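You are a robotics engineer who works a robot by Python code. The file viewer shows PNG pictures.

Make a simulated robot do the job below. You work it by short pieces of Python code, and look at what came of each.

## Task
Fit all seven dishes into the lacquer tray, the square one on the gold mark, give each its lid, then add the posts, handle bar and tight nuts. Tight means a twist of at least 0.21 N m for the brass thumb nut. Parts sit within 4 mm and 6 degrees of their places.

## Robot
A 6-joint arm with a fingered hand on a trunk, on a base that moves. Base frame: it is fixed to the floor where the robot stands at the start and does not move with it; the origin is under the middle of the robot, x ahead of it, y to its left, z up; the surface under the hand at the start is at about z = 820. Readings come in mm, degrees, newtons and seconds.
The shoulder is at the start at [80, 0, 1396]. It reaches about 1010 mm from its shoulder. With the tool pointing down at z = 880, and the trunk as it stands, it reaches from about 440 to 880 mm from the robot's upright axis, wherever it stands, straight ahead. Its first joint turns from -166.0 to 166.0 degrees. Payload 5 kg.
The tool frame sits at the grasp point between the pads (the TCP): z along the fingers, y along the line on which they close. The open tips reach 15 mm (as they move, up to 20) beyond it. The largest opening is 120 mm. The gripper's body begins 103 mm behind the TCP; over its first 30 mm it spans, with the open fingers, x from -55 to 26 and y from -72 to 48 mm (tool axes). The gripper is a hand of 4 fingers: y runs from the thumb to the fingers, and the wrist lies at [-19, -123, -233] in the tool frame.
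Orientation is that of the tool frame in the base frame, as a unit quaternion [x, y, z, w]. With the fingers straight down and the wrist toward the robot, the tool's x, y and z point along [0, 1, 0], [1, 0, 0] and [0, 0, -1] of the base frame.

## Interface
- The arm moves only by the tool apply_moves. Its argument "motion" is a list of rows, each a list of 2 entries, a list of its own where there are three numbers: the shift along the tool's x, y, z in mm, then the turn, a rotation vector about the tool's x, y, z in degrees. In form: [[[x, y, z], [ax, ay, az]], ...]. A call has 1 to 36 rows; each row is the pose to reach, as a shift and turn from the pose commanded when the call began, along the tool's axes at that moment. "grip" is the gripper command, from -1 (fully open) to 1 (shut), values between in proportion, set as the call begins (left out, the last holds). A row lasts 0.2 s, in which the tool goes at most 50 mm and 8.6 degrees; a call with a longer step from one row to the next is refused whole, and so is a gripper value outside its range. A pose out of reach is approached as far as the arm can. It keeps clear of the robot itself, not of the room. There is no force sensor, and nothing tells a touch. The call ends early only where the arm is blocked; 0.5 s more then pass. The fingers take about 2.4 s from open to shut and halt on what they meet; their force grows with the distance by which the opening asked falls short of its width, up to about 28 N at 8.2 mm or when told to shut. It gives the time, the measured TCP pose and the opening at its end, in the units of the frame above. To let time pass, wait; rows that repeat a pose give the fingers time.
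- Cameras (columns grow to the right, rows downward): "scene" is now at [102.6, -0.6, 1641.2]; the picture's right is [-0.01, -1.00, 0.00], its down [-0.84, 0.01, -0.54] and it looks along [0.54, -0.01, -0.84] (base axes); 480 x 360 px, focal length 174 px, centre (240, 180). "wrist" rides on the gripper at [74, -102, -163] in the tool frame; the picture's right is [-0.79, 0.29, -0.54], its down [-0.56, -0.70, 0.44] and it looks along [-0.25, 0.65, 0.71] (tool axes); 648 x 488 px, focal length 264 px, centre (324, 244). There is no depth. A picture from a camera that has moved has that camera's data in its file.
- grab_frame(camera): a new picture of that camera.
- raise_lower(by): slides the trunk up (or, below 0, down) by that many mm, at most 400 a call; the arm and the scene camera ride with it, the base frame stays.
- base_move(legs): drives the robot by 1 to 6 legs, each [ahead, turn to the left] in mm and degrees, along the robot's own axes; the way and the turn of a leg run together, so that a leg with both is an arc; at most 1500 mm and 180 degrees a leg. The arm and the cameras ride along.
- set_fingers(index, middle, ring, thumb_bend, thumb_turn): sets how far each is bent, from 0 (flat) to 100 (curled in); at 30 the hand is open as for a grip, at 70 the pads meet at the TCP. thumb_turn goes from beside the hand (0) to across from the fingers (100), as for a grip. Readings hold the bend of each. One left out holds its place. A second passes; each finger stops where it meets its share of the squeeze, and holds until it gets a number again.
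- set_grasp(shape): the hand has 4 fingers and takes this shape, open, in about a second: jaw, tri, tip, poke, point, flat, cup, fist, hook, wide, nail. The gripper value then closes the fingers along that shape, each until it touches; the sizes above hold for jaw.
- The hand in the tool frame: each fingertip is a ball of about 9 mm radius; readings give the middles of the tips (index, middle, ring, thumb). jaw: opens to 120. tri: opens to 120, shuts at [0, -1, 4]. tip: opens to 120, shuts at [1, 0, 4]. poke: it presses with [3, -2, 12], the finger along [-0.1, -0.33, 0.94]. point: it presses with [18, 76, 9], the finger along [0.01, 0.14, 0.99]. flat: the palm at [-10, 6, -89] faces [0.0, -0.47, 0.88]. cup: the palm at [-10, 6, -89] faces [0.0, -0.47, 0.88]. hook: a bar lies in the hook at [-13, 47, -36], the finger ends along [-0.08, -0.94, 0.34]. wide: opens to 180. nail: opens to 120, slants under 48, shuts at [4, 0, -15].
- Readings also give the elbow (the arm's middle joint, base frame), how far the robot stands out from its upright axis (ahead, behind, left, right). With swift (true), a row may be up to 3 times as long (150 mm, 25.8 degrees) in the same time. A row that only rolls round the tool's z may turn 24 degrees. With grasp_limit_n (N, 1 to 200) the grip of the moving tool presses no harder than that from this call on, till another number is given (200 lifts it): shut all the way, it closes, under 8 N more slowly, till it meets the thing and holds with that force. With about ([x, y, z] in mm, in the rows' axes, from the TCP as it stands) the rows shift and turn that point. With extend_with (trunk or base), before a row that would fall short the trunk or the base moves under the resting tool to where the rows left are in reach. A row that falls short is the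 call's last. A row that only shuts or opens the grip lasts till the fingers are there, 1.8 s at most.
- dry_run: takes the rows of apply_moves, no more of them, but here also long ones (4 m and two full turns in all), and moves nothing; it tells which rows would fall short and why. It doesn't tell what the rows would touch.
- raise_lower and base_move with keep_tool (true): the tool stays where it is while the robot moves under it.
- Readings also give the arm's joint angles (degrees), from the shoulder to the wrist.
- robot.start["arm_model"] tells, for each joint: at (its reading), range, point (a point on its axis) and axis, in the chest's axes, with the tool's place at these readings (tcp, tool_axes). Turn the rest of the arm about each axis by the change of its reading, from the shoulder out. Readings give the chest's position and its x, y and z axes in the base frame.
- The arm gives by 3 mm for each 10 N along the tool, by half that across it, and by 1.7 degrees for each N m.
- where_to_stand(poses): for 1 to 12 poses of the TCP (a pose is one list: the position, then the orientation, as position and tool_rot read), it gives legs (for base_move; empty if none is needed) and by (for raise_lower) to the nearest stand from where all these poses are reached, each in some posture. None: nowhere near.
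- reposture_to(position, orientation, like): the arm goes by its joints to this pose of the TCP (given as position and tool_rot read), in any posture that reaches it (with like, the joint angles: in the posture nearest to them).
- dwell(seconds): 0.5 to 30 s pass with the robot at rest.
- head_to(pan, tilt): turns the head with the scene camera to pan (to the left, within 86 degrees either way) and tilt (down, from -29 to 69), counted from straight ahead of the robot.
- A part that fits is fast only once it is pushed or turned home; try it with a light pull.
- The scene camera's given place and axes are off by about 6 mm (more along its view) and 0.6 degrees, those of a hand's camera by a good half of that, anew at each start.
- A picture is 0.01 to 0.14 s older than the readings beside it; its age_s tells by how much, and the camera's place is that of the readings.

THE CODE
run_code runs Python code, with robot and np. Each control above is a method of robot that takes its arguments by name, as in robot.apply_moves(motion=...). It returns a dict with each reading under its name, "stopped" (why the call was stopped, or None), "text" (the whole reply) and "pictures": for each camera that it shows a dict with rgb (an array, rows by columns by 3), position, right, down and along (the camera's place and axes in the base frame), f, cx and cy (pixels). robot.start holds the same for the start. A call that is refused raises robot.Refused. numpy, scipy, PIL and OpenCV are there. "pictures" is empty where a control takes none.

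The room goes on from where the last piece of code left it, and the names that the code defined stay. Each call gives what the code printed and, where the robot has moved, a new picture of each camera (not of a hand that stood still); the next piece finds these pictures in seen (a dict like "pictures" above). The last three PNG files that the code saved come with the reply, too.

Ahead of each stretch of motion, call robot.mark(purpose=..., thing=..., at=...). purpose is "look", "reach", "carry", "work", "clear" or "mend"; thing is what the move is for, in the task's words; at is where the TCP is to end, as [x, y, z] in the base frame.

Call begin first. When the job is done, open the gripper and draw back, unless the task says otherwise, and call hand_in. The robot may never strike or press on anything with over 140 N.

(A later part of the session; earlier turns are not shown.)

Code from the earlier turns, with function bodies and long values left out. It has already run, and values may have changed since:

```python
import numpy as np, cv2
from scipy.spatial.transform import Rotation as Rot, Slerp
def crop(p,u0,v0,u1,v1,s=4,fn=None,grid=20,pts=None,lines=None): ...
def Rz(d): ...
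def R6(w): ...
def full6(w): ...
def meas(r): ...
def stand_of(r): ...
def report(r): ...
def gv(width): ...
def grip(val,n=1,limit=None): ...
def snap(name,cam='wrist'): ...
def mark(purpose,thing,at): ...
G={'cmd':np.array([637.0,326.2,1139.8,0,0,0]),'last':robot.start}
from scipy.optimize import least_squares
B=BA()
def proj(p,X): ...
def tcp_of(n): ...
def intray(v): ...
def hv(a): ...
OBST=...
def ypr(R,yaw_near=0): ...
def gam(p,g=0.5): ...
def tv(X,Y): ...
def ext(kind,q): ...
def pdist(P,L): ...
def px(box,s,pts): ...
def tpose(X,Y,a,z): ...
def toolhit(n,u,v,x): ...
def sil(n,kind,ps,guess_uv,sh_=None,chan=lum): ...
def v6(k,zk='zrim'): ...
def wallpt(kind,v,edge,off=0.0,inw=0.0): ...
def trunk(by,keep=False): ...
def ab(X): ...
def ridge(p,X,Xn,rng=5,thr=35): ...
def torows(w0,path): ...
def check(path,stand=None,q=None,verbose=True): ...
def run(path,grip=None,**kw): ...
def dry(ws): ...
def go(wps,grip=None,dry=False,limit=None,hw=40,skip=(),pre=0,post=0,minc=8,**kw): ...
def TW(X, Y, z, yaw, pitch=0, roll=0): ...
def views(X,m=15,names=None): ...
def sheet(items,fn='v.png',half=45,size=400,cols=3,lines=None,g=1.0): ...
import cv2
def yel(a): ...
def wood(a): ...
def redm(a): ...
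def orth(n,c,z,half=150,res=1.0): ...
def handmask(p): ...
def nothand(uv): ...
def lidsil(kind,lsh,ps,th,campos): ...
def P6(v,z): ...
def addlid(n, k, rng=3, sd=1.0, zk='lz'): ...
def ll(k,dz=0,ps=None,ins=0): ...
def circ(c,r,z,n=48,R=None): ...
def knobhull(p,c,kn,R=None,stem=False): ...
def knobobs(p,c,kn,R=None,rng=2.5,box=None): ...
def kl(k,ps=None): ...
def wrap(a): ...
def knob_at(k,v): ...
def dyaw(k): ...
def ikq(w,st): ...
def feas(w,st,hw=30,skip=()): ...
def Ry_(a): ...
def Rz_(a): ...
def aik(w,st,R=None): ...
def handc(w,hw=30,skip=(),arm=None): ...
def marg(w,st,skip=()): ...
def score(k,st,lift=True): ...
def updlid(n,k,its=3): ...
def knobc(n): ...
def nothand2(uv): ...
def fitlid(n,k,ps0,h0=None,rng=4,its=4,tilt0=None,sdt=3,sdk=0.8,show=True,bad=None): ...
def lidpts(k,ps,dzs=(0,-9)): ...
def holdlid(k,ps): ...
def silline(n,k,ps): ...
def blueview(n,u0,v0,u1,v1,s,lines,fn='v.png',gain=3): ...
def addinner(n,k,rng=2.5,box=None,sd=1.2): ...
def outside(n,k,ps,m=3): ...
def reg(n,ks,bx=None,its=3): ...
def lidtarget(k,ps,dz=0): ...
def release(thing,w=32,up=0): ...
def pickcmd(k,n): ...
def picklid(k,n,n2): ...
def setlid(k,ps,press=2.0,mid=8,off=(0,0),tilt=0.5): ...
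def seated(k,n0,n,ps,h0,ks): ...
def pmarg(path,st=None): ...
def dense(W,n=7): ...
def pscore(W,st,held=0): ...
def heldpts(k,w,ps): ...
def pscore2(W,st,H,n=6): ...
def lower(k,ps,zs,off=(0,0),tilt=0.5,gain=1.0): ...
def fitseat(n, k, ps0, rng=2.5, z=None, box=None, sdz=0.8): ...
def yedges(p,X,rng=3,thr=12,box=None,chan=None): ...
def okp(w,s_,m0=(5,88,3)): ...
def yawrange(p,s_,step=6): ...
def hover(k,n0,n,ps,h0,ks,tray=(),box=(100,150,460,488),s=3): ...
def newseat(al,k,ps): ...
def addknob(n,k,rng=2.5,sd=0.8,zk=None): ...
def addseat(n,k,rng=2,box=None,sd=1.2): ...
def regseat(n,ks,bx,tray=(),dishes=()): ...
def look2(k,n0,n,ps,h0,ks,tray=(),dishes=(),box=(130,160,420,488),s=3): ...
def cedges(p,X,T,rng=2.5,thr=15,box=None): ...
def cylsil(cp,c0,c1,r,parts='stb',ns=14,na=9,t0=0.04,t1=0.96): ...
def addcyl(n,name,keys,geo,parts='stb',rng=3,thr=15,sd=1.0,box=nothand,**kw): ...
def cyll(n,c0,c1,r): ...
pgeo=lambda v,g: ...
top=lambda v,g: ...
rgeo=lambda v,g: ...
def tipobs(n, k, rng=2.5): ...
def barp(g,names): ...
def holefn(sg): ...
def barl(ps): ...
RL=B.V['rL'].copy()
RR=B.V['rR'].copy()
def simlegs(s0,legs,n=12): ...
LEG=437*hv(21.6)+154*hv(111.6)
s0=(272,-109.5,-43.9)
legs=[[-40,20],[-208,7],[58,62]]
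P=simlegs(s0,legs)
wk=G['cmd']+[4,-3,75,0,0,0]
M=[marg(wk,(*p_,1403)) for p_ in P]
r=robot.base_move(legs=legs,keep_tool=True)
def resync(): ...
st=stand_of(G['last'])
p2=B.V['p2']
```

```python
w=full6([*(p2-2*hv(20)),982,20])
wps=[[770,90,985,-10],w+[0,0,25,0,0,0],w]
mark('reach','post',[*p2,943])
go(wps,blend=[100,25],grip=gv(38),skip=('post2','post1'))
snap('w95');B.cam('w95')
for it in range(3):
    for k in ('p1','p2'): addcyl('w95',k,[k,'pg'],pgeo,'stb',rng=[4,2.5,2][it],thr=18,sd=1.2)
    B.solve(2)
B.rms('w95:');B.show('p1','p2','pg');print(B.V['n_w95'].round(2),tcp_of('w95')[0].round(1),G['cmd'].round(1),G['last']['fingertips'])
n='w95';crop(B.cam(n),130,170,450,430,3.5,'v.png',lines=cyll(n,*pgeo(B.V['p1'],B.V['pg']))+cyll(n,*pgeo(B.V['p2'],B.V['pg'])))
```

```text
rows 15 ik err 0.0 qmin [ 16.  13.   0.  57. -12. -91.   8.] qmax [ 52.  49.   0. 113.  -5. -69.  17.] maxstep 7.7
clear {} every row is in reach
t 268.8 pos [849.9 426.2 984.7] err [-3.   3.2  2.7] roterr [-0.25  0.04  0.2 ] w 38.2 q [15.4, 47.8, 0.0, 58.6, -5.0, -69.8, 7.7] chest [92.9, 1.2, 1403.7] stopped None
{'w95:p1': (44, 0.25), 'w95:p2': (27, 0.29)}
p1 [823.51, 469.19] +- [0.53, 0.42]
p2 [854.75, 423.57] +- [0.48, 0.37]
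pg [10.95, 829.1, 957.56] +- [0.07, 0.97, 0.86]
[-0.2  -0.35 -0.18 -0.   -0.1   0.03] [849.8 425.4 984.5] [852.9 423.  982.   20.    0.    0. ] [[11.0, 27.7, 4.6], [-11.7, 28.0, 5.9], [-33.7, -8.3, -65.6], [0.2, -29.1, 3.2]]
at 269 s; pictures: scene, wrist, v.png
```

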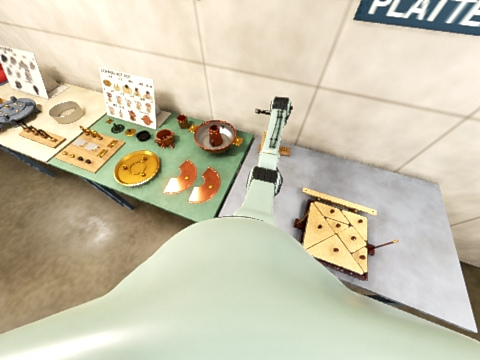

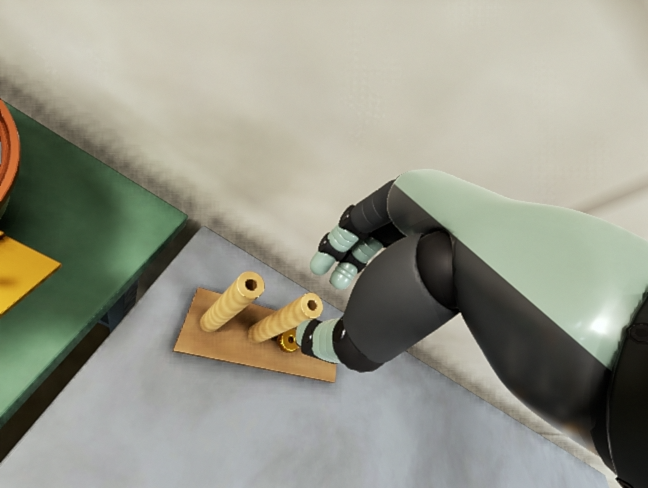

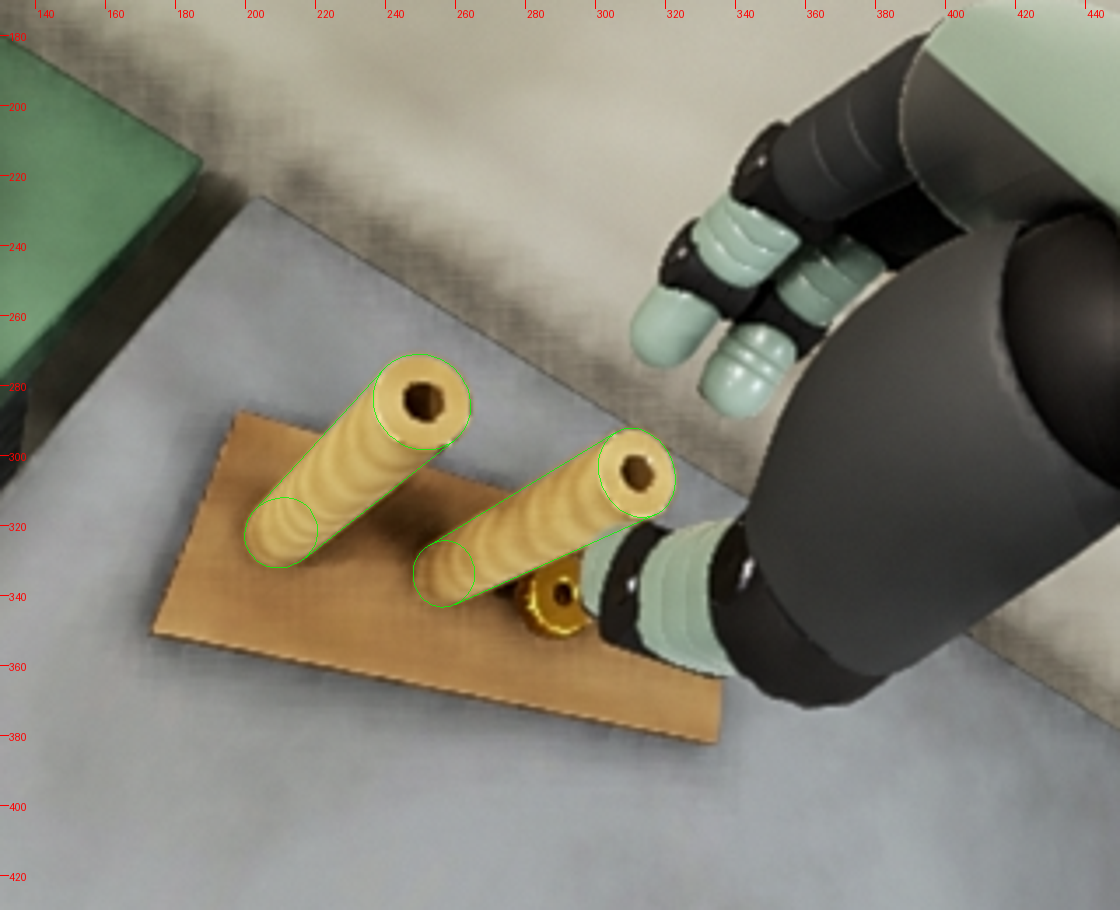

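```python
c=G['cmd'].copy();c[:3]+=np.r_[B.V['p2']-1.0*hv(20),943.5]-tcp_of('w95')[0]
cm=c.copy();cm[2]+=24
go([cm,c],v=50,blend=8,skip=('post2','post1'))
def shut(limit,tries=3):
    grip(1,n=2,limit=limit);w=G['last']['width']
    print(G['last']['fingertips']);return w
shut(22)
snap('w96');B.cam('w96');n='w96'
crop(B.cam(n),200,220,400,380,5,'v.png',lines=cyll(n,*pgeo(B.V['p1'],B.V['pg']))+cyll(n,*pgeo(B.V['p2'],B.V['pg'])))
```

```text
rows 3 ik err 0.0 qmin [ 16.  48.   0.  51.  -5. -67.   8.] qmax [ 16.  48.   0.  55.  -5. -62.   8.] maxstep 3.3
clear {} every row is in reach
t 269.9 pos [854.1 421.2 943.3] err [-2.8  0.4  2.3] roterr [-0.16 -0.03  0.11] w 38.2 q [15.9, 47.4, 0.0, 52.4, -4.9, -63.1, 7.9] chest [93.0, 1.3, 1403.7] stopped None
t 271.6 pos [854.2 421.4 943.2] err [-2.7  0.6  2.2] roterr [-0.16 -0.03  0.11] w 10.0 q [15.9, 47.3, 0.0, 52.5, -4.9, -63.1, 7.9] chest [93.2, 1.4, 1403.6] stopped None
[[12.3, 13.4, 5.2], [-11.8, 10.3, 3.9], [-33.1, -7.7, -68.6], [-0.6, -18.3, 2.6]]
at 272 s; pictures: scene, wrist, v.png
```

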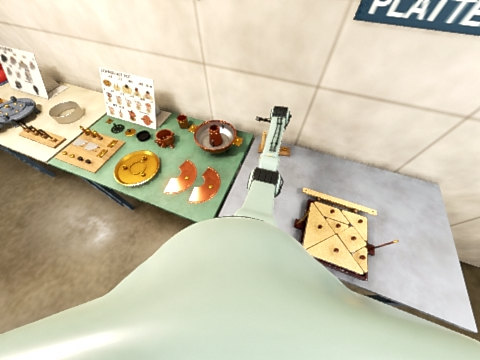

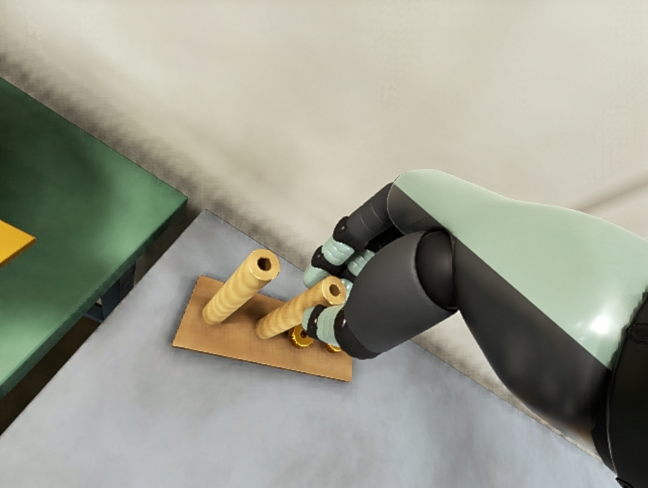

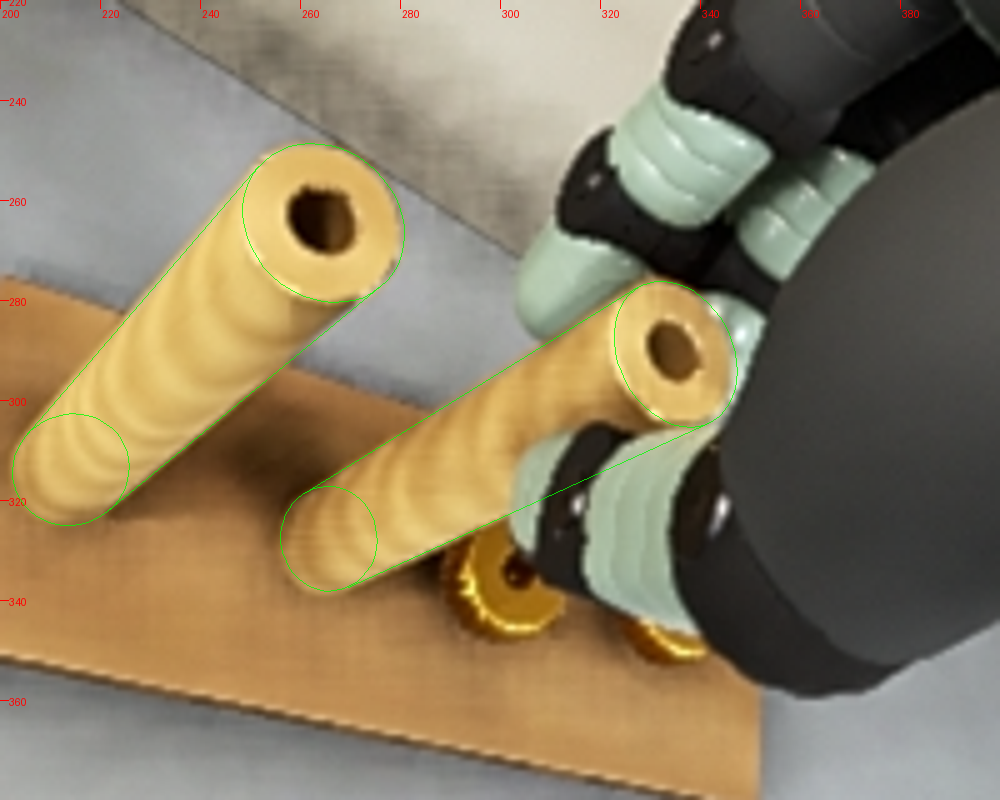

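```python
for it in range(2): addcyl('w96','p1',['p1','pg'],pgeo,'stb',rng=2.5,thr=18,sd=1.2);B.solve(2)
PL=B.V['pg'][2]-B.V['pg'][1];PR=B.V['pg'][0]
def postpts(q): return np.array(q[:3]),np.array(q[:3])+PL*np.r_[q[3:5]/PL,np.sqrt(1-(q[3:5]**2).sum()/PL**2)]
HM3=np.zeros((488,648),np.uint8);cv2.fillPoly(HM3,[np.array([[392,165],[440,160],[648,215],[648,488],[590,488],[590,455],[500,390],[455,318],[375,362],[355,362],[335,348],[305,340],[298,325],[300,308],[312,301],[345,301],[343,275],[326,272],[310,293],[300,285],[303,268],[310,250],[335,215]])],1)
def nothand3(uv): return 1<uv[0]<646 and 1<uv[1]<486 and not HM3[int(uv[1]),int(uv[0])]
def fitpost(n,q0,ztop,rng=3,show=True,sdz=0.5,box=None):
    # q = bottom centre, then offset of the top from the bottom (x,y); ztop = top's z in the tool frame
    p=B.cam(n);pt,Rt=tcp_of(n);q=np.array(q0,float);bx=lambda uv:nothand3(uv) and (box is None or box(uv))
    hole=lambda q:circ(postpts(q)[1],4.5,0,12)[:-1]
    for it in range(4):
        X,T=cylsil(p['position'],*postpts(q),PR,'stb',ns=24);o=cedges(p,X,T,rng if it<2 else 1.8,16,bx)
        Xh=hole(q);oh=cedges(p,Xh,np.roll(Xh,-1,0)-np.roll(Xh,1,0),rng if it<2 else 1.8,30)
        def res(q):
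            X=cylsil(p['position'],*postpts(q),PR,'stb',ns=24)[0];r=[((proj(p,X[o[0]])-o[1])*o[2]).sum(1),[((Rt.T@(postpts(q)[1]-pt))[2]-ztop)/sdz]]
            if oh is not None: r.append(((proj(p,hole(q)[oh[0]])-oh[1])*oh[2]).sum(1)/1.5)
            return np.concatenate(r)
        f=least_squares(res,q,loss='soft_l1',f_scale=0.6);q=f.x
    sd=np.sqrt(np.diag(np.linalg.inv(f.jac.T@f.jac)));b,t=postpts(q)
    print('post bottom',b.round(1),'top',t.round(1),'lean',q[3:].round(1),'sd',sd.round(1),'n',len(o[0]),'rms',np.std(f.fun).round(2),'| in tool',(Rt.T@(b-pt)).round(1),(Rt.T@(t-pt)).round(1))
    if show: crop(p,220,250,380,380,6,'v.png',grid=10,lines=cyll(n,b,t,PR))
    return q
def movepost(q,n0,n1):
    p0,R0=tcp_of(n0);p1,R1=tcp_of(n1);b,t=[p1+R1@R0.T@(x-p0) for x in postpts(q)];return np.r_[b,(t-b)[:2]]
pt,Rt=tcp_of('w96');ztop=(Rt.T@(np.r_[B.V['p2'],B.V['pg'][2]]-pt))[2]
qp=fitpost('w96',np.r_[B.V['p2'],B.V['pg'][1],0,0],ztop,show=False);print(B.V['p2'].round(1),B.V['pg'].round(1))
mark('carry','post',[*RR,953])
trunk(154)
snap('w97');B.cam('w97')
qp2=fitpost('w97',movepost(qp,'w96','w97'),ztop,rng=4)
```

```text
post bottom [854.4 422.7 829.2] top [854.7 423.6 957.3] lean [0.4 0.9] sd [0.6 0.3 0.5 0.8 0.5] n 45 rms 0.4 | in tool [  0.9  -0.3 113.9] [  1.4   0.5 -14.3]
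[854.8 423.6] [ 10.9 829.1 957.3]
t 274.0 pos [ 854.2  421.1 1096.7] err [-2.7  0.3  2.1] roterr [-0.16 -0.03  0.11] w 10.2 q [15.9, 47.3, 0.0, 52.5, -4.9, -63.1, 7.8] chest [94.4, 1.1, 1557.2] stopped None
post bottom [852.7 419.  982.6] top [ 855.9  424.1 1110.6] lean [3.2 5.1] sd [0.5 0.3 0.5 0.7 0.5] n 44 rms 0.17 | in tool [ -1.3  -3.6 113.8] [  2.1   1.2 -14.3]
at 274 s; pictures: scene, wrist, v.png
```

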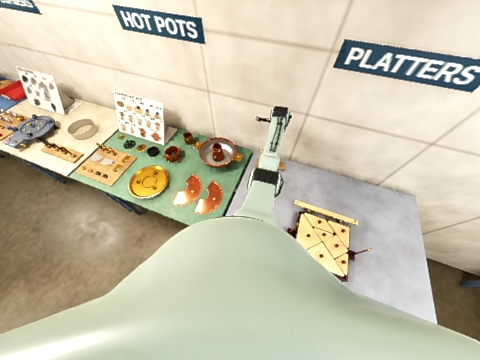

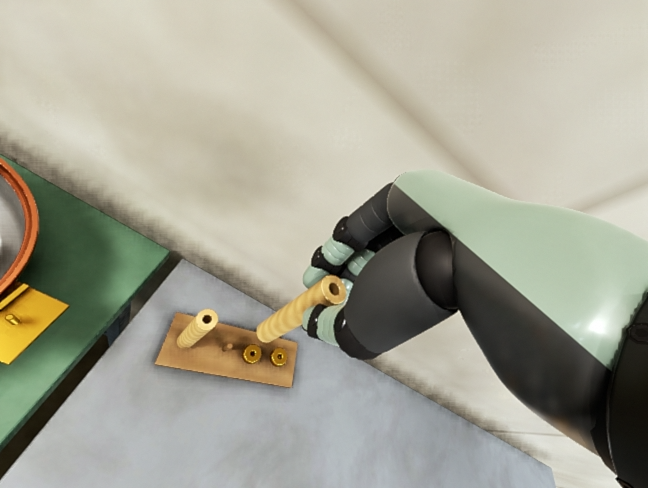

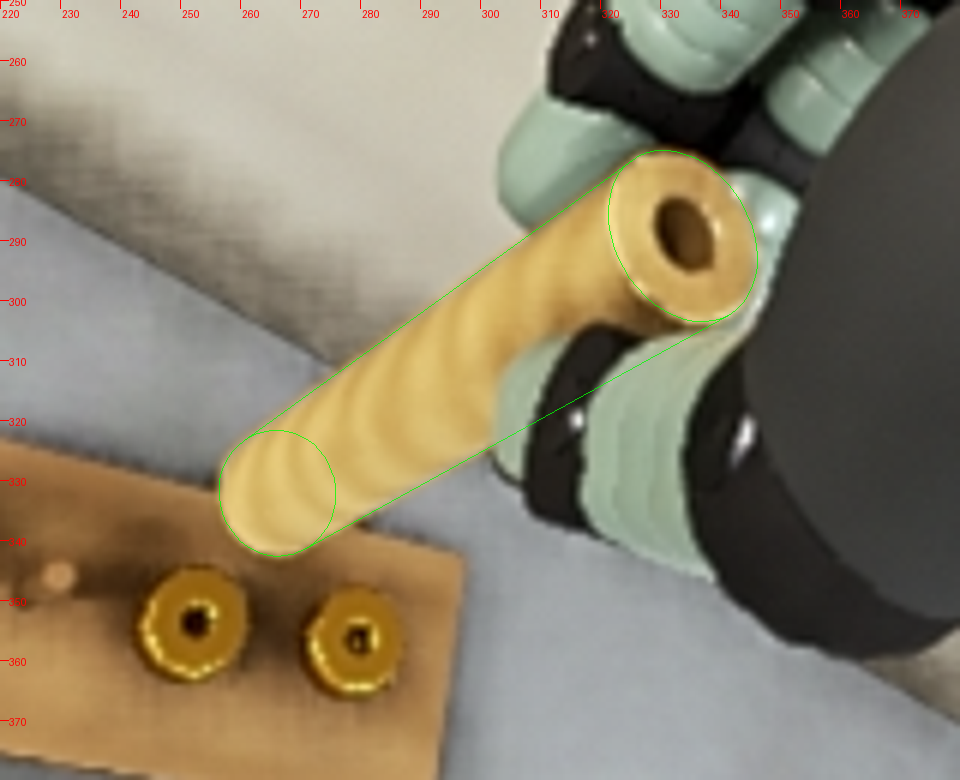

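```python
def postcmd(q,xy,zb,dyaw=0,gain=1.0):
    b,t=postpts(q);ax=(t-b)/PL;rv=np.cross(ax,[0,0,1.])*gain;D=Rz(dyaw)@Rot.from_rotvec(rv).as_matrix();c=G['cmd']
    return np.r_[np.r_[xy,zb]+D@(c[:3]-b),ypr(D@R6(c),c[3]+dyaw)]
c=postcmd(qp2,RR,1010,-30);print(c)
del OBST['post2']
wps=[[770,60,1128,5,c[4],c[5]],c+[6,25,8,0,0,0],c]
path=go(wps,blend=[120,25],dry=True);pmarg(path)
go(wps,blend=[120,25])
snap('w98');B.cam('w98')
SEATS=['SQ','Ss1','Ss2','SM','SLa','SLb','SP']
n='w98';g=movepost(qp2,'w97',n)
crop(B.cam(n),60,220,380,488,4,'v.png',lines=cyll(n,*postpts(g),PR)+cyll(n,[*RR,838.5],[*RR,995],3.7)+[ll(k,0,P6(B.V[k],B.V['lzs'][0])) for k in SEATS])
```

```text
[ 677.09104026 -267.60112356 1122.08195401  -10.03020071    2.11425577
    1.63656575]
rows 19 ik err 0.0 qmin [ 17.  20.   0.  55.  -5. -89. -24.] qmax [ 83.  46.   0. 106.  20. -64.   8.] maxstep 8.4
clear {} every row is in reach
over -51 el -20 jm 26 arm 99 n 19
rows 19 ik err 0.0 qmin [ 17.  20.   0.  55.  -5. -89. -24.] qmax [ 83.  46.   0. 106.  20. -64.   8.] maxstep 8.4
clear {} every row is in reach
t 278.3 pos [ 676.1 -270.3 1122.7] err [-1.  -2.7  0.6] roterr [0.11 0.21 0.26] w 9.1 q [83.3, 24.3, 0.0, 98.0, 19.8, -88.1, -24.4] chest [94.1, 0.7, 1557.2] stopped None
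at 278 s; pictures: scene, wrist, v.png
```

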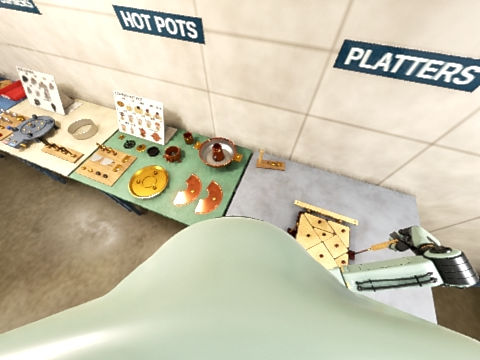

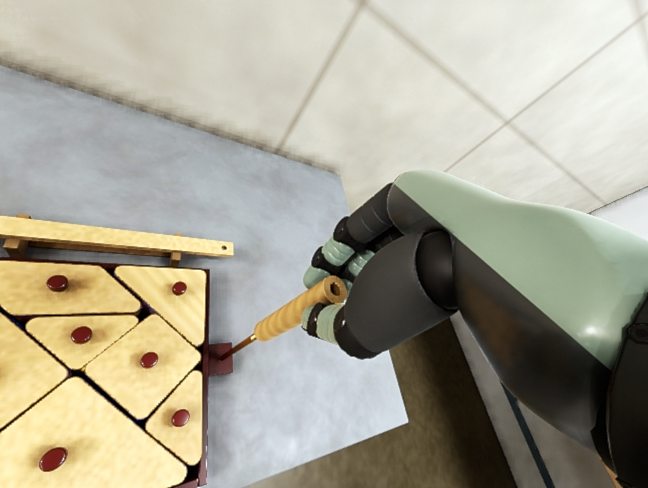

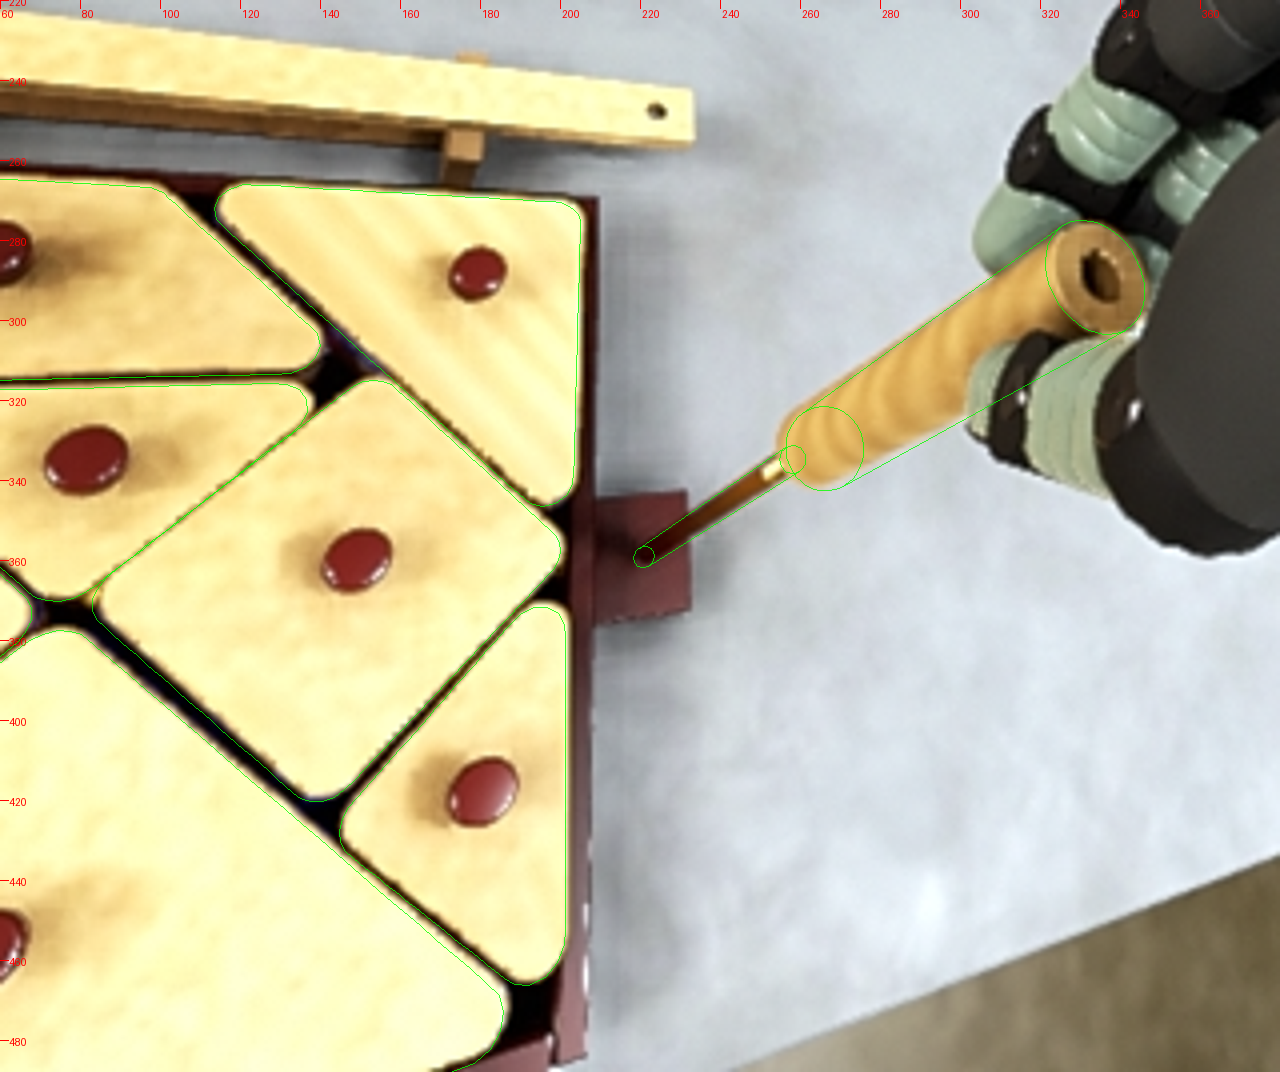

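```python
def regall(n,rods=(),box=None,ks=SEATS):
    B.cam(n)
    for it in range(3):
        for k in ks:
            addknob(n,k,rng=[4,2.5,2][it])
            if it: addseat(n,k,box=box,rng=2)
        if it:
            for k in rods: addcyl(n,k,[k,'rg'],rgeo,'s',rng=2,thr=30,sd=1.0,box=lambda uv:nothand(uv) and (box is None or box(uv)))
        B.solve(2,free=['n_'+n] if it<2 else None)
    B.rms(n+':');print('noise',B.V['n_'+n].round(2),'tcp',tcp_of(n)[0].round(1),'err',(tcp_of(n)[0]-G['cmd'][:3]).round(1))
def outpost(n,q,m=3):
    b,t=postpts(q);H=cv2.convexHull(proj(B.cam(n),np.r_[circ(b,PR,0),circ(t,PR,0)]).astype(np.float32));return lambda uv:cv2.pointPolygonTest(H,(float(uv[0]),float(uv[1])),True)<-m
regall('w98',['rR'],outpost('w98',g,4))
for k in SEATS: print(k,intray(B.V[k]).round(1))
RR=B.V['rR'].copy();RL=B.V['rL'].copy()
qp3=fitpost('w98',movepost(qp2,'w97','w98'),ztop,rng=4);print('rod',RR.round(1),'foot off',(qp3[:2]-RR).round(1))
```

```text
{'w98:kSQ': (20, 0.79), 'w98:kSs1': (22, 0.27), 'w98:kSs2': (21, 0.27), 'w98:kSM': (22, 0.27), 'w98:kSLa': (23, 0.34), 'w98:kSP': (23, 0.49), 'w98:SQ': (67, 0.24), 'w98:Ss1': (32, 0.13), 'w98:Ss2': (33, 0.11), 'w98:SM': (59, 0.19), 'w98:SLa': (41, 0.31), 'w98:SLb': (14, 0.54), 'w98:SP': (50, 0.16), 'w98:rR': (25, 0.33)}
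noise [-0.55  0.49  0.22 -0.09 -0.06 -0.02] tcp [ 676.8 -270.1 1121.9] err [-0.3 -2.5 -0.1]
SQ [ 66.7   1.6 -45.6]
Ss1 [  -0.    41.1 -180.4]
Ss2 [109.4 -65.7  91.1]
SM [ 88.5  88.  -45.1]
SLa [  0.1 -86.5  -0.2]
SLb [-87.2  -1.5 -89.7]
SP [-31.5  96.6  -0.2]
post bottom [ 677.6 -265.2 1008.1] top [ 677.9 -269.7 1136.2] lean [ 0.3 -4.5] sd [0.5 0.4 0.5 0.7 0.7] n 45 rms 0.24 | in tool [  1.5  -3.8 113.9] [  1.    1.5 -14.2]
rod [ 677.2 -264.6] foot off [ 0.4 -0.6]
at 278 s; pictures: v.png
```

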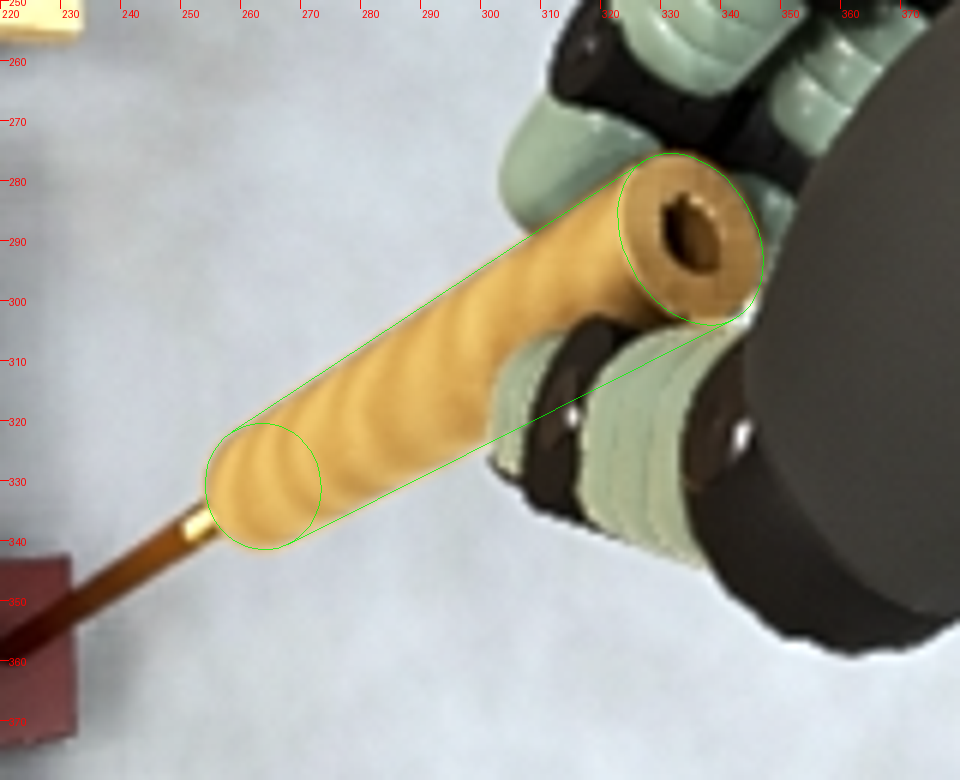

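```python
trunk(-20)
snap('w99');B.cam('w99');g=movepost(qp3,'w98','w99')
regall('w99',['rR'],outpost('w99',g,4))
qp4=fitpost('w99',movepost(qp3,'w98','w99'),ztop,rng=3,sdz=2);print('foot off',(qp4[:2]-RR).round(1),'dz cam',(tcp_of('w99')[0]-tcp_of('w98')[0]).round(1))
```

```text
t 279.2 pos [ 676.9 -269.8 1103.4] err [-0.2 -2.2 -0.4] roterr [0.11 0.21 0.26] w 9.7 q [83.3, 24.2, 0.0, 98.1, 19.7, -88.1, -24.3] chest [93.8, 1.5, 1538.9] stopped None
{'w99:kSQ': (23, 0.78), 'w99:kSs1': (23, 0.59), 'w99:kSs2': (21, 0.28), 'w99:kSM': (22, 0.17), 'w99:kSLa': (23, 0.35), 'w99:kSP': (21, 0.31), 'w99:SQ': (72, 0.28), 'w99:Ss1': (32, 0.17), 'w99:Ss2': (33, 0.16), 'w99:SM': (59, 0.16), 'w99:SLa': (40, 0.27), 'w99:SLb': (13, 0.6), 'w99:SP': (49, 0.17), 'w99:rR': (22, 0.16)}
noise [-0.47  0.54  0.96  0.02  0.09 -0.04] tcp [ 676.3 -269.5 1103.4] err [-0.8 -1.9 -0.4]
post bottom [ 677.5 -264.7  989. ] top [ 677.9 -269.5 1117.1] lean [ 0.4 -4.8] sd [0.7 0.6 1.9 1.  0.9] n 45 rms 0.2 | in tool [  1.8  -3.6 114.4] [  0.6   2.  -13.6]
foot off [ 0.3 -0.1] dz cam [ -0.4   0.6 -18.7]
at 279 s; pictures: scene, wrist, v.png
```

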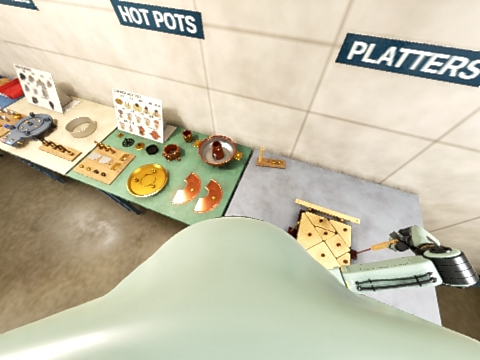

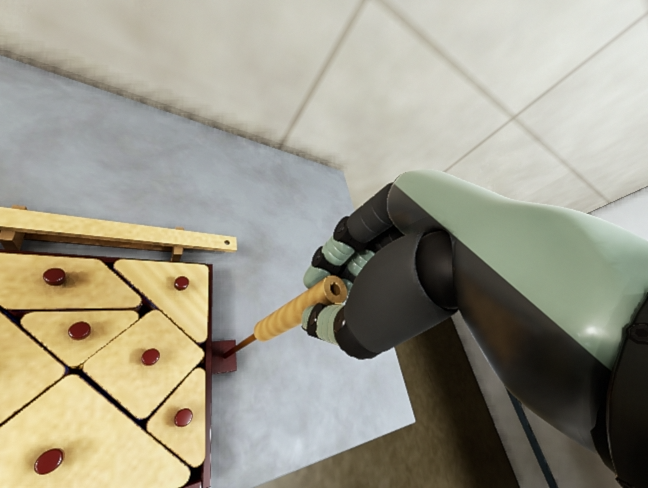

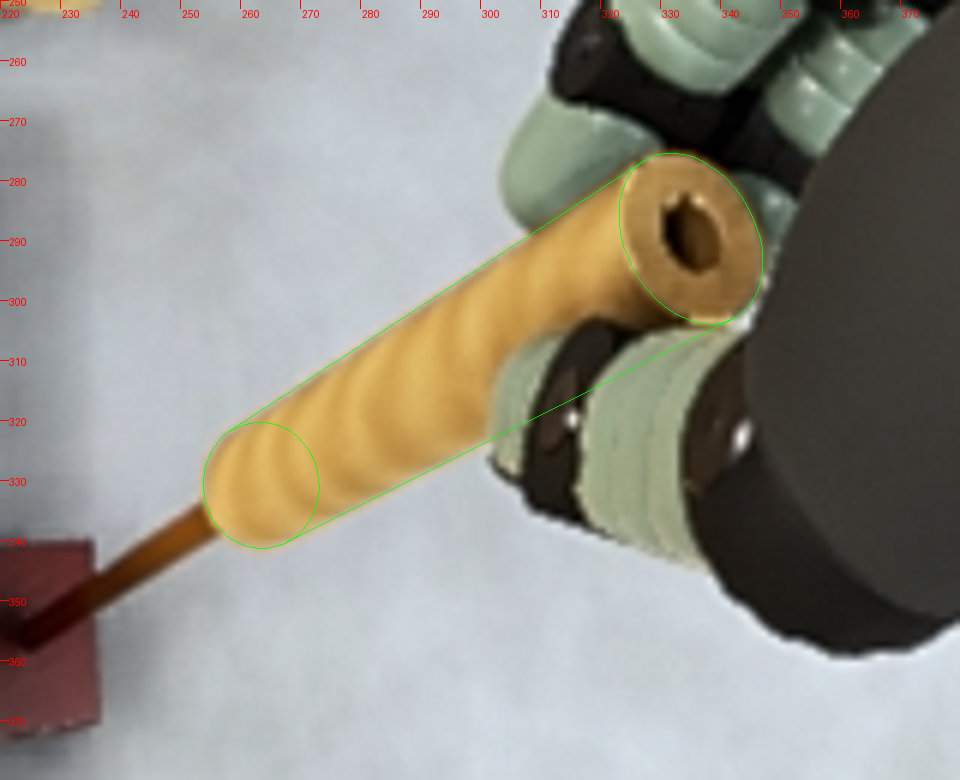

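```python
qp4[2]=989.4
c=postcmd(qp4,RR,qp4[2]-16);cm=G['cmd']+(c-G['cmd'])*0.6;cm[2]=G['cmd'][2]-8
run(np.array([cm,c]))
snap('w100');B.cam('w100');g=movepost(qp4,'w99','w100')
regall('w100',['rR'],outpost('w100',g,4))
qp5=fitpost('w100',movepost(qp4,'w99','w100'),ztop,rng=3,sdz=0.7);print('foot off',(qp5[:2]-RR).round(1),'top off',(qp5[:2]+qp5[3:]-RR).round(1))
```

```text
t 280.1 pos [ 674.2 -265.7 1086.3] err [-2.2 -2.4 -1.5] roterr [ 0.23 -0.23  0.31] w 10.4 q [82.4, 21.9, 0.0, 98.4, 18.3, -84.7, -25.4] chest [93.9, 1.6, 1538.8] stopped None
{'w100:kSQ': (23, 0.52), 'w100:kSs1': (22, 0.25), 'w100:kSs2': (22, 0.15), 'w100:kSM': (23, 0.15), 'w100:kSLa': (22, 0.2), 'w100:kSP': (21, 0.63), 'w100:SQ': (76, 0.35), 'w100:Ss1': (33, 0.14), 'w100:Ss2': (33, 0.13), 'w100:SM': (59, 0.17), 'w100:SLa': (38, 0.25), 'w100:SLb': (10, 0.61), 'w100:SP': (47, 0.18), 'w100:rR': (18, 0.17)}
noise [-0.67  0.26  0.82 -0.02  0.02 -0.01] tcp [ 675.3 -265.3 1086. ] err [-1.1 -2.  -1.8]
post bottom [ 677.7 -264.8  972.1] top [ 676.3 -264.5 1100.3] lean [-1.4  0.3] sd [0.5 0.5 0.7 0.7 0.7] n 45 rms 0.21 | in tool [  1.3  -3.4 113.9] [  0.9   1.5 -14.2]
foot off [ 0.5 -0.2] top off [-0.9  0.1]
at 280 s; pictures: scene, wrist, v.png
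```

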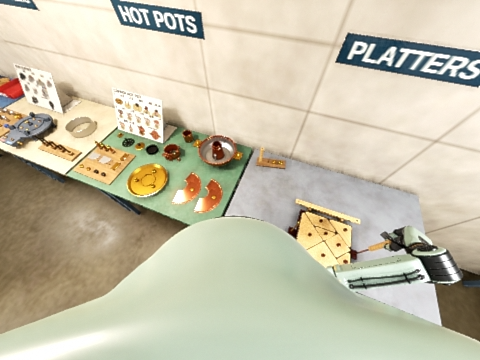

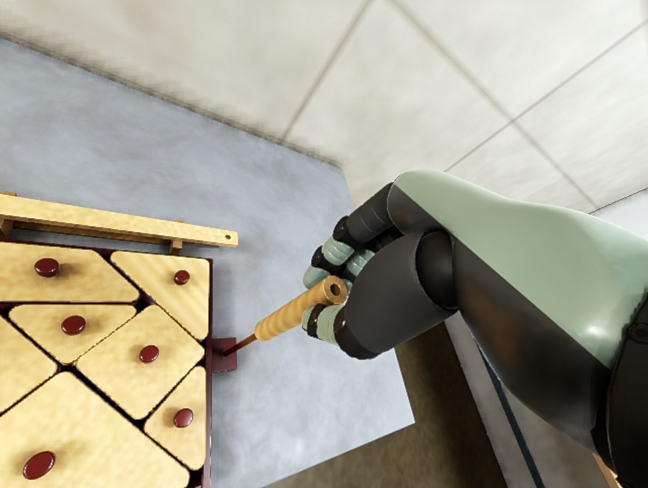

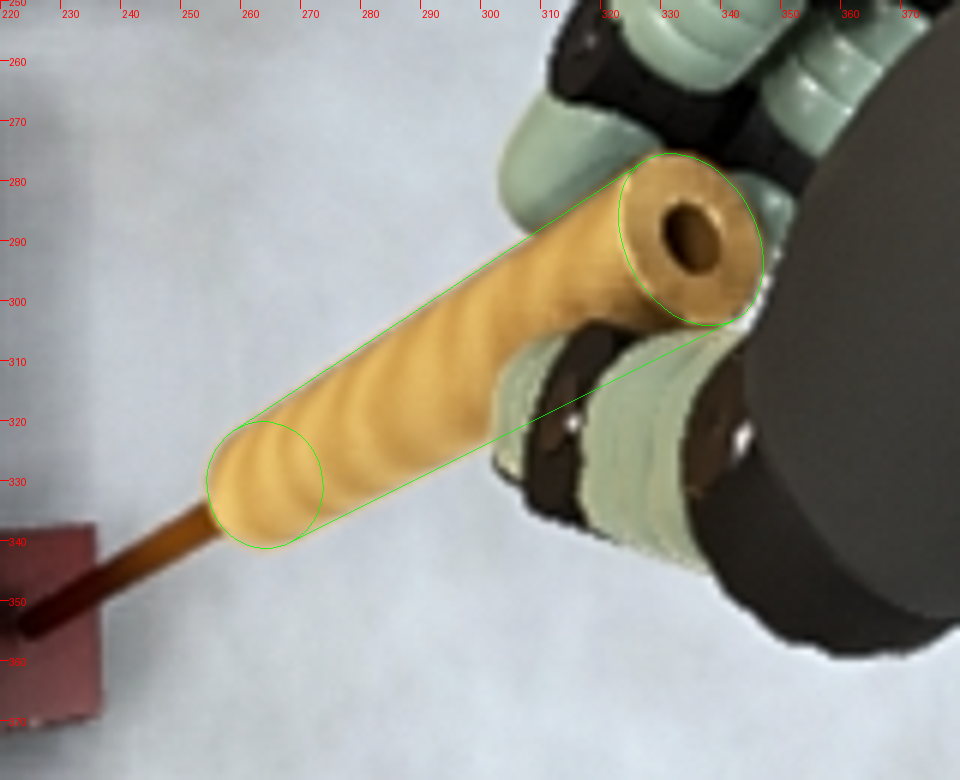

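```python
for n,R_,dpx in (('w68',RR,1.5),('w61',RR,2.2),('w83',RL,2.6)):
    d=np.linalg.norm(np.diff(proj(B.cam(n),np.array([[*R_,843],[*R_,842]])),axis=0));print(n,round(843-dpx/d,1))
mark('work','post',[*RR,953])
trunk(-131)
snap('w101');B.cam('w101');g=movepost(qp5,'w100','w101')
regall('w101',[],outpost('w101',g,4))
qp6=fitpost('w101',movepost(qp5,'w100','w101'),ztop,rng=3,sdz=1.5,box=lambda uv:uv[0]<318 or uv[1]>295);print('foot off',(qp6[:2]-RR).round(1),'top off',(qp6[:2]+qp6[3:]-RR).round(1))
```

```text
w68 841.0
w61 839.7
w83 838.7
t 282.2 pos [ 676.  -265.7  956.3] err [-0.4 -2.4 -0.5] roterr [0.33 0.   0.22] w 8.5 q [82.4, 22.0, 0.0, 98.5, 18.3, -84.8, -25.3] chest [94.8, 0.5, 1407.8] stopped None
{'w101:kSQ': (23, 0.32), 'w101:kSs1': (21, 0.53), 'w101:kSs2': (23, 0.32), 'w101:kSM': (23, 0.19), 'w101:kSP': (15, 0.42), 'w101:SQ': (87, 0.36), 'w101:Ss1': (26, 0.16), 'w101:Ss2': (15, 0.25), 'w101:SM': (59, 0.15), 'w101:SLa': (28, 0.41), 'w101:SP': (42, 0.18)}
noise [-0.62 -0.33  0.32  0.06  0.01  0.03] tcp [ 675.9 -265.8  956.6] err [-0.6 -2.5 -0.2]
post bottom [ 676.8 -264.9  842.6] top [ 677.3 -264.9  970.8] lean [0.5 0. ] sd [0.6 0.6 1.4 0.9 0.9] n 40 rms 0.3 | in tool [  1.6  -4.9 113.9] [  1.    2.  -14.1]
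foot off [-0.4 -0.3] top off [ 0.1 -0.3]
at 282 s; pictures: scene, wrist, v.png
```

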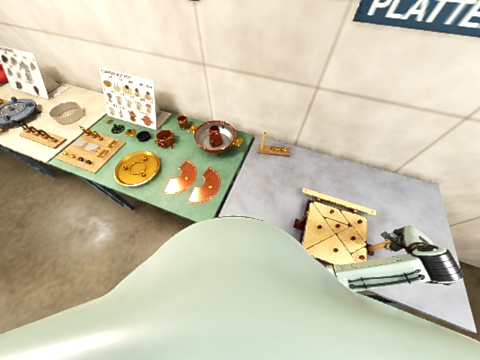

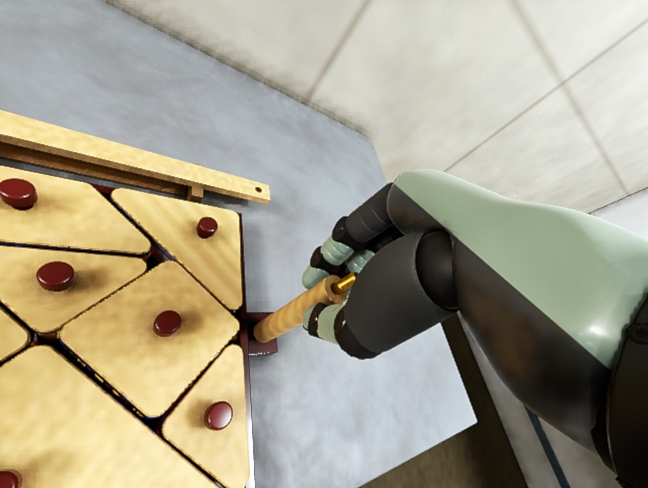

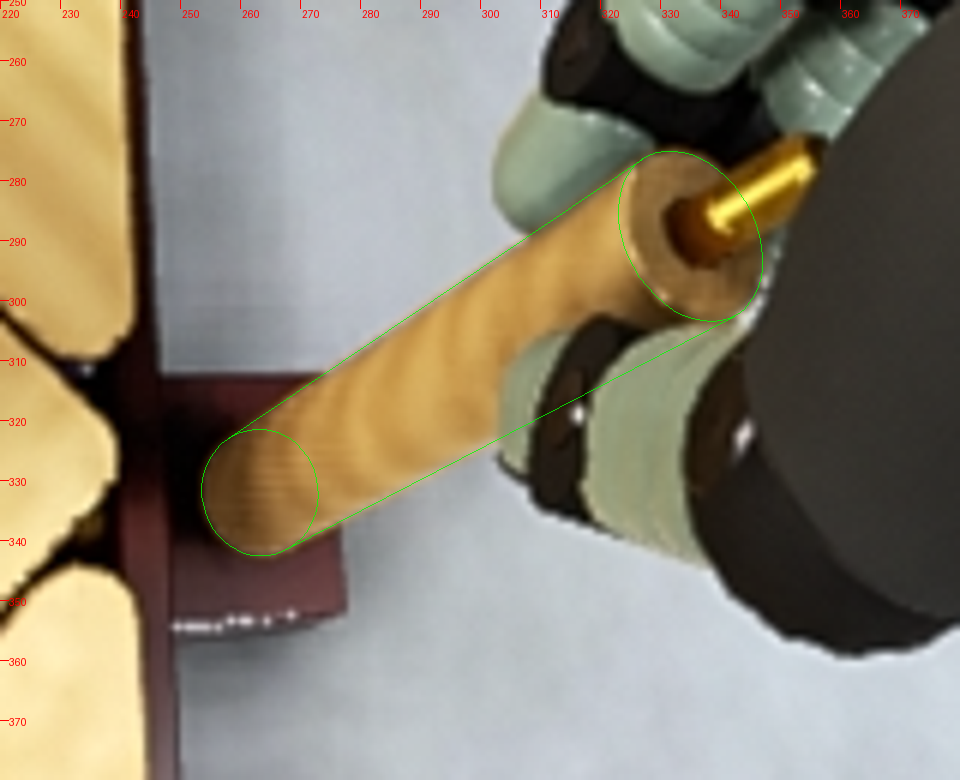

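```python
run(np.array([G['cmd']+[0,0,-5,0,0,0]]))
snap('w102');B.cam('w102');g=movepost(qp6,'w101','w102')
regall('w102',[],outpost('w102',g,4))
qp7=fitpost('w102',movepost(qp6,'w101','w102'),ztop,rng=3,sdz=1.5,box=lambda uv:uv[0]<318 or uv[1]>295)
```

```text
t 282.7 pos [ 675.7 -266.3  952.8] err [-0.7 -3.   1. ] roterr [ 0.06 -0.21  0.3 ] w 9.0 q [82.4, 21.8, 0.0, 98.1, 18.3, -84.1, -25.6] chest [94.3, 0.8, 1407.8] stopped None
{'w102:kSQ': (23, 0.52), 'w102:kSs1': (21, 0.54), 'w102:kSs2': (23, 0.29), 'w102:kSM': (23, 0.14), 'w102:kSP': (13, 0.32), 'w102:SQ': (85, 0.29), 'w102:Ss1': (25, 0.12), 'w102:Ss2': (14, 0.29), 'w102:SM': (59, 0.16), 'w102:SLa': (27, 0.32), 'w102:SP': (42, 0.16)}
noise [-0.08 -0.15 -0.51  0.04  0.05  0.02] tcp [ 676.1 -266.   953.1] err [-0.3 -2.8  1.3]
post bottom [ 677.4 -264.8  839.3] top [ 677.7 -265.4  967.4] lean [ 0.3 -0.6] sd [0.6 0.6 1.4 0.9 0.9] n 40 rms 0.35 | in tool [  2.1  -4.9 113.7] [  0.8   2.1 -14.2]
at 283 s; pictures: scene, wrist, v.png
```

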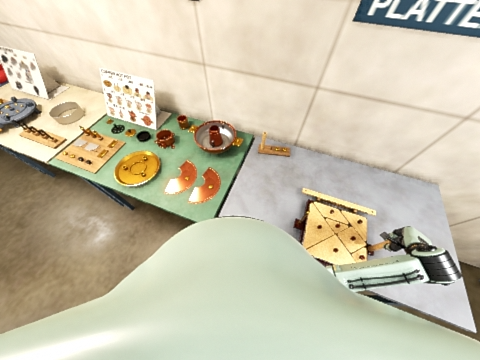

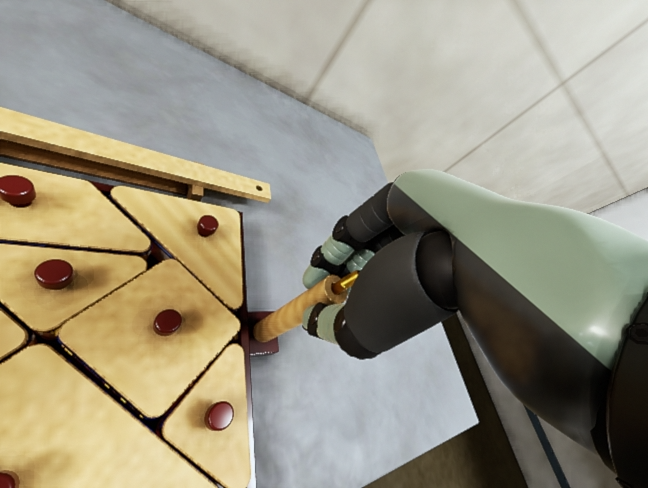

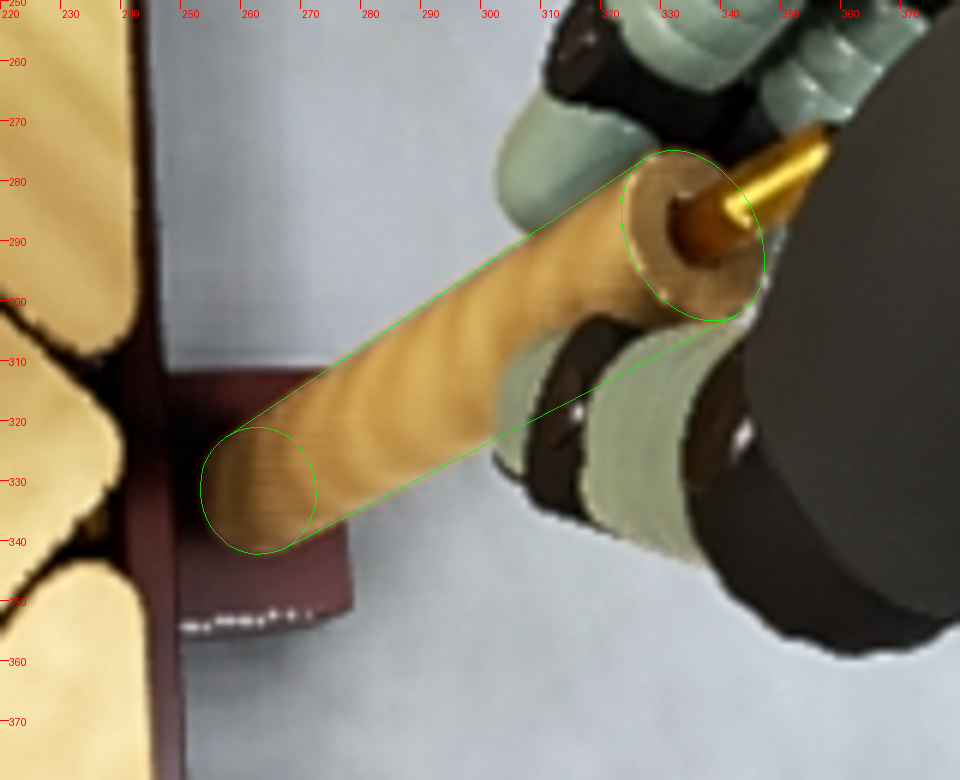

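```python
mark('clear','post',[*RR,1020])
grip(1,n=1,limit=4)
grip(gv(38),n=1)
snap('w103');B.cam('w103');regall('w103',[],outpost('w103',qp7,4))
qp8=fitpost('w103',qp7,ztop,rng=3,sdz=4,box=lambda uv:(uv[0]<318 or uv[1]>295) and not(uv[0]>292 and uv[1]>312))
OBST['postR']=(*RR,838,969,11)
p1=B.V['p1'];w=full6([*(p1-1*hv(22)+[2.5,-2.5]),980,22]);c0=G['cmd'].copy()
wps=[c0+[0,0,78,0,0,0],[735,20,1030,5],w+[0,0,35,0,0,0],w]
path=go(wps,blend=[12,120,30],dry=True,skip=('post1','rodR','postR'));pmarg(path);print(path.round(0))
```

```text
t 283.4 pos [ 675.8 -266.2  952.8] err [-0.6 -2.9  1. ] roterr [ 0.06 -0.21  0.3 ] w 10.1 q [82.4, 21.8, 0.0, 98.1, 18.3, -84.1, -25.6] chest [94.4, 0.7, 1407.8] stopped None
t 284.9 pos [ 673.9 -266.3  949.1] err [-2.5 -3.  -2.7] roterr [0.17 0.02 0.21] w 37.5 q [82.4, 21.7, 0.0, 97.9, 18.3, -84.0, -25.6] chest [94.5, 0.8, 1407.7] stopped None
{'w103:kSQ': (20, 0.67), 'w103:kSs1': (20, 0.26), 'w103:kSs2': (23, 0.26), 'w103:kSM': (23, 0.22), 'w103:kSP': (13, 0.3), 'w103:SQ': (83, 0.27), 'w103:Ss1': (25, 0.13), 'w103:Ss2': (13, 0.18), 'w103:SM': (59, 0.12), 'w103:SLa': (27, 0.28), 'w103:SP': (42, 0.12)}
noise [ 0.08  0.15  0.33  0.    0.11 -0.02] tcp [ 675.7 -265.6  950.6] err [-0.7 -2.3 -1.2]
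post bottom [ 677.  -264.9  840.3] top [ 677.4 -264.8  968.5] lean [0.4 0.1] sd [1.3 1.3 4.1 1.9 1.6] n 36 rms 0.49 | in tool [  1.3  -4.2 110.3] [  1.    2.4 -17.7]
rows 22 ik err 0.0 qmin [ 12.  22.   0.  58.  -6. -99. -25.] qmax [ 82.  48.   0. 112.  18. -69.  10.] maxstep 8.5
clear {} every row is in reach
over -60 el -21 jm 16 arm 99 n 22
[[ 6.760e+02 -2.630e+02  9.630e+02 -1.000e+01  3.000e+00 -0.000e+00]
 [ 6.760e+02 -2.630e+02  9.880e+02 -1.000e+01  3.000e+00 -0.000e+00]
 [ 6.770e+02 -2.600e+02  1.027e+03 -1.000e+01  3.000e+00 -0.000e+00]
 [ 6.860e+02 -2.180e+02  1.030e+03 -8.000e+00  2.000e+00 -0.000e+00]
 [ 6.950e+02 -1.750e+02  1.030e+03 -5.000e+00  2.000e+00 -0.000e+00]
 [ 7.030e+02 -1.330e+02  1.030e+03 -3.000e+00  1.000e+00 -0.000e+00]
 [ 7.120e+02 -9.000e+01  1.030e+03 -1.000e+00  1.000e+00 -0.000e+00]
 [ 7.210e+02 -4.700e+01  1.030e+03  1.000e+00  1.000e+00 -0.000e+00]
 [ 7.300e+02 -4.000e+00  1.029e+03  3.000e+00  0.000e+00 -0.000e+00]
 [ 7.390e+02  3.800e+01  1.029e+03  5.000e+00  0.000e+00 -0.000e+00]
 [ 7.470e+02  8.100e+01  1.028e+03  7.000e+00  0.000e+00 -0.000e+00]
 [ 7.560e+02  1.240e+02  1.026e+03  9.000e+00  0.000e+00 -0.000e+00]
 [ 7.650e+02  1.670e+02  1.025e+03  1.100e+01  0.000e+00  0.000e+00]
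 [ 7.730e+02  2.090e+02  1.024e+03  1.200e+01  0.000e+00  0.000e+00]
 [ 7.820e+02  2.520e+02  1.022e+03  1.400e+01  0.000e+00  0.000e+00]
 [ 7.910e+02  2.950e+02  1.021e+03  1.500e+01  0.000e+00  0.000e+00]
 [ 7.990e+02  3.380e+02  1.019e+03  1.700e+01  0.000e+00  0.000e+00]
 [ 8.080e+02  3.800e+02  1.018e+03  1.900e+01  0.000e+00  0.000e+00]
 [ 8.160e+02  4.230e+02  1.016e+03  2.000e+01  0.000e+00  0.000e+00]
 [ 8.240e+02  4.600e+02  1.011e+03  2.200e+01  0.000e+00  0.000e+00]
 [ 8.250e+02  4.660e+02  9.890e+02  2.200e+01  0.000e+00  0.000e+00]
 [ 8.250e+02  4.660e+02  9.800e+02  2.200e+01  0.000e+00  0.000e+00]]
at 285 s; pictures: scene, wrist, v.png
```

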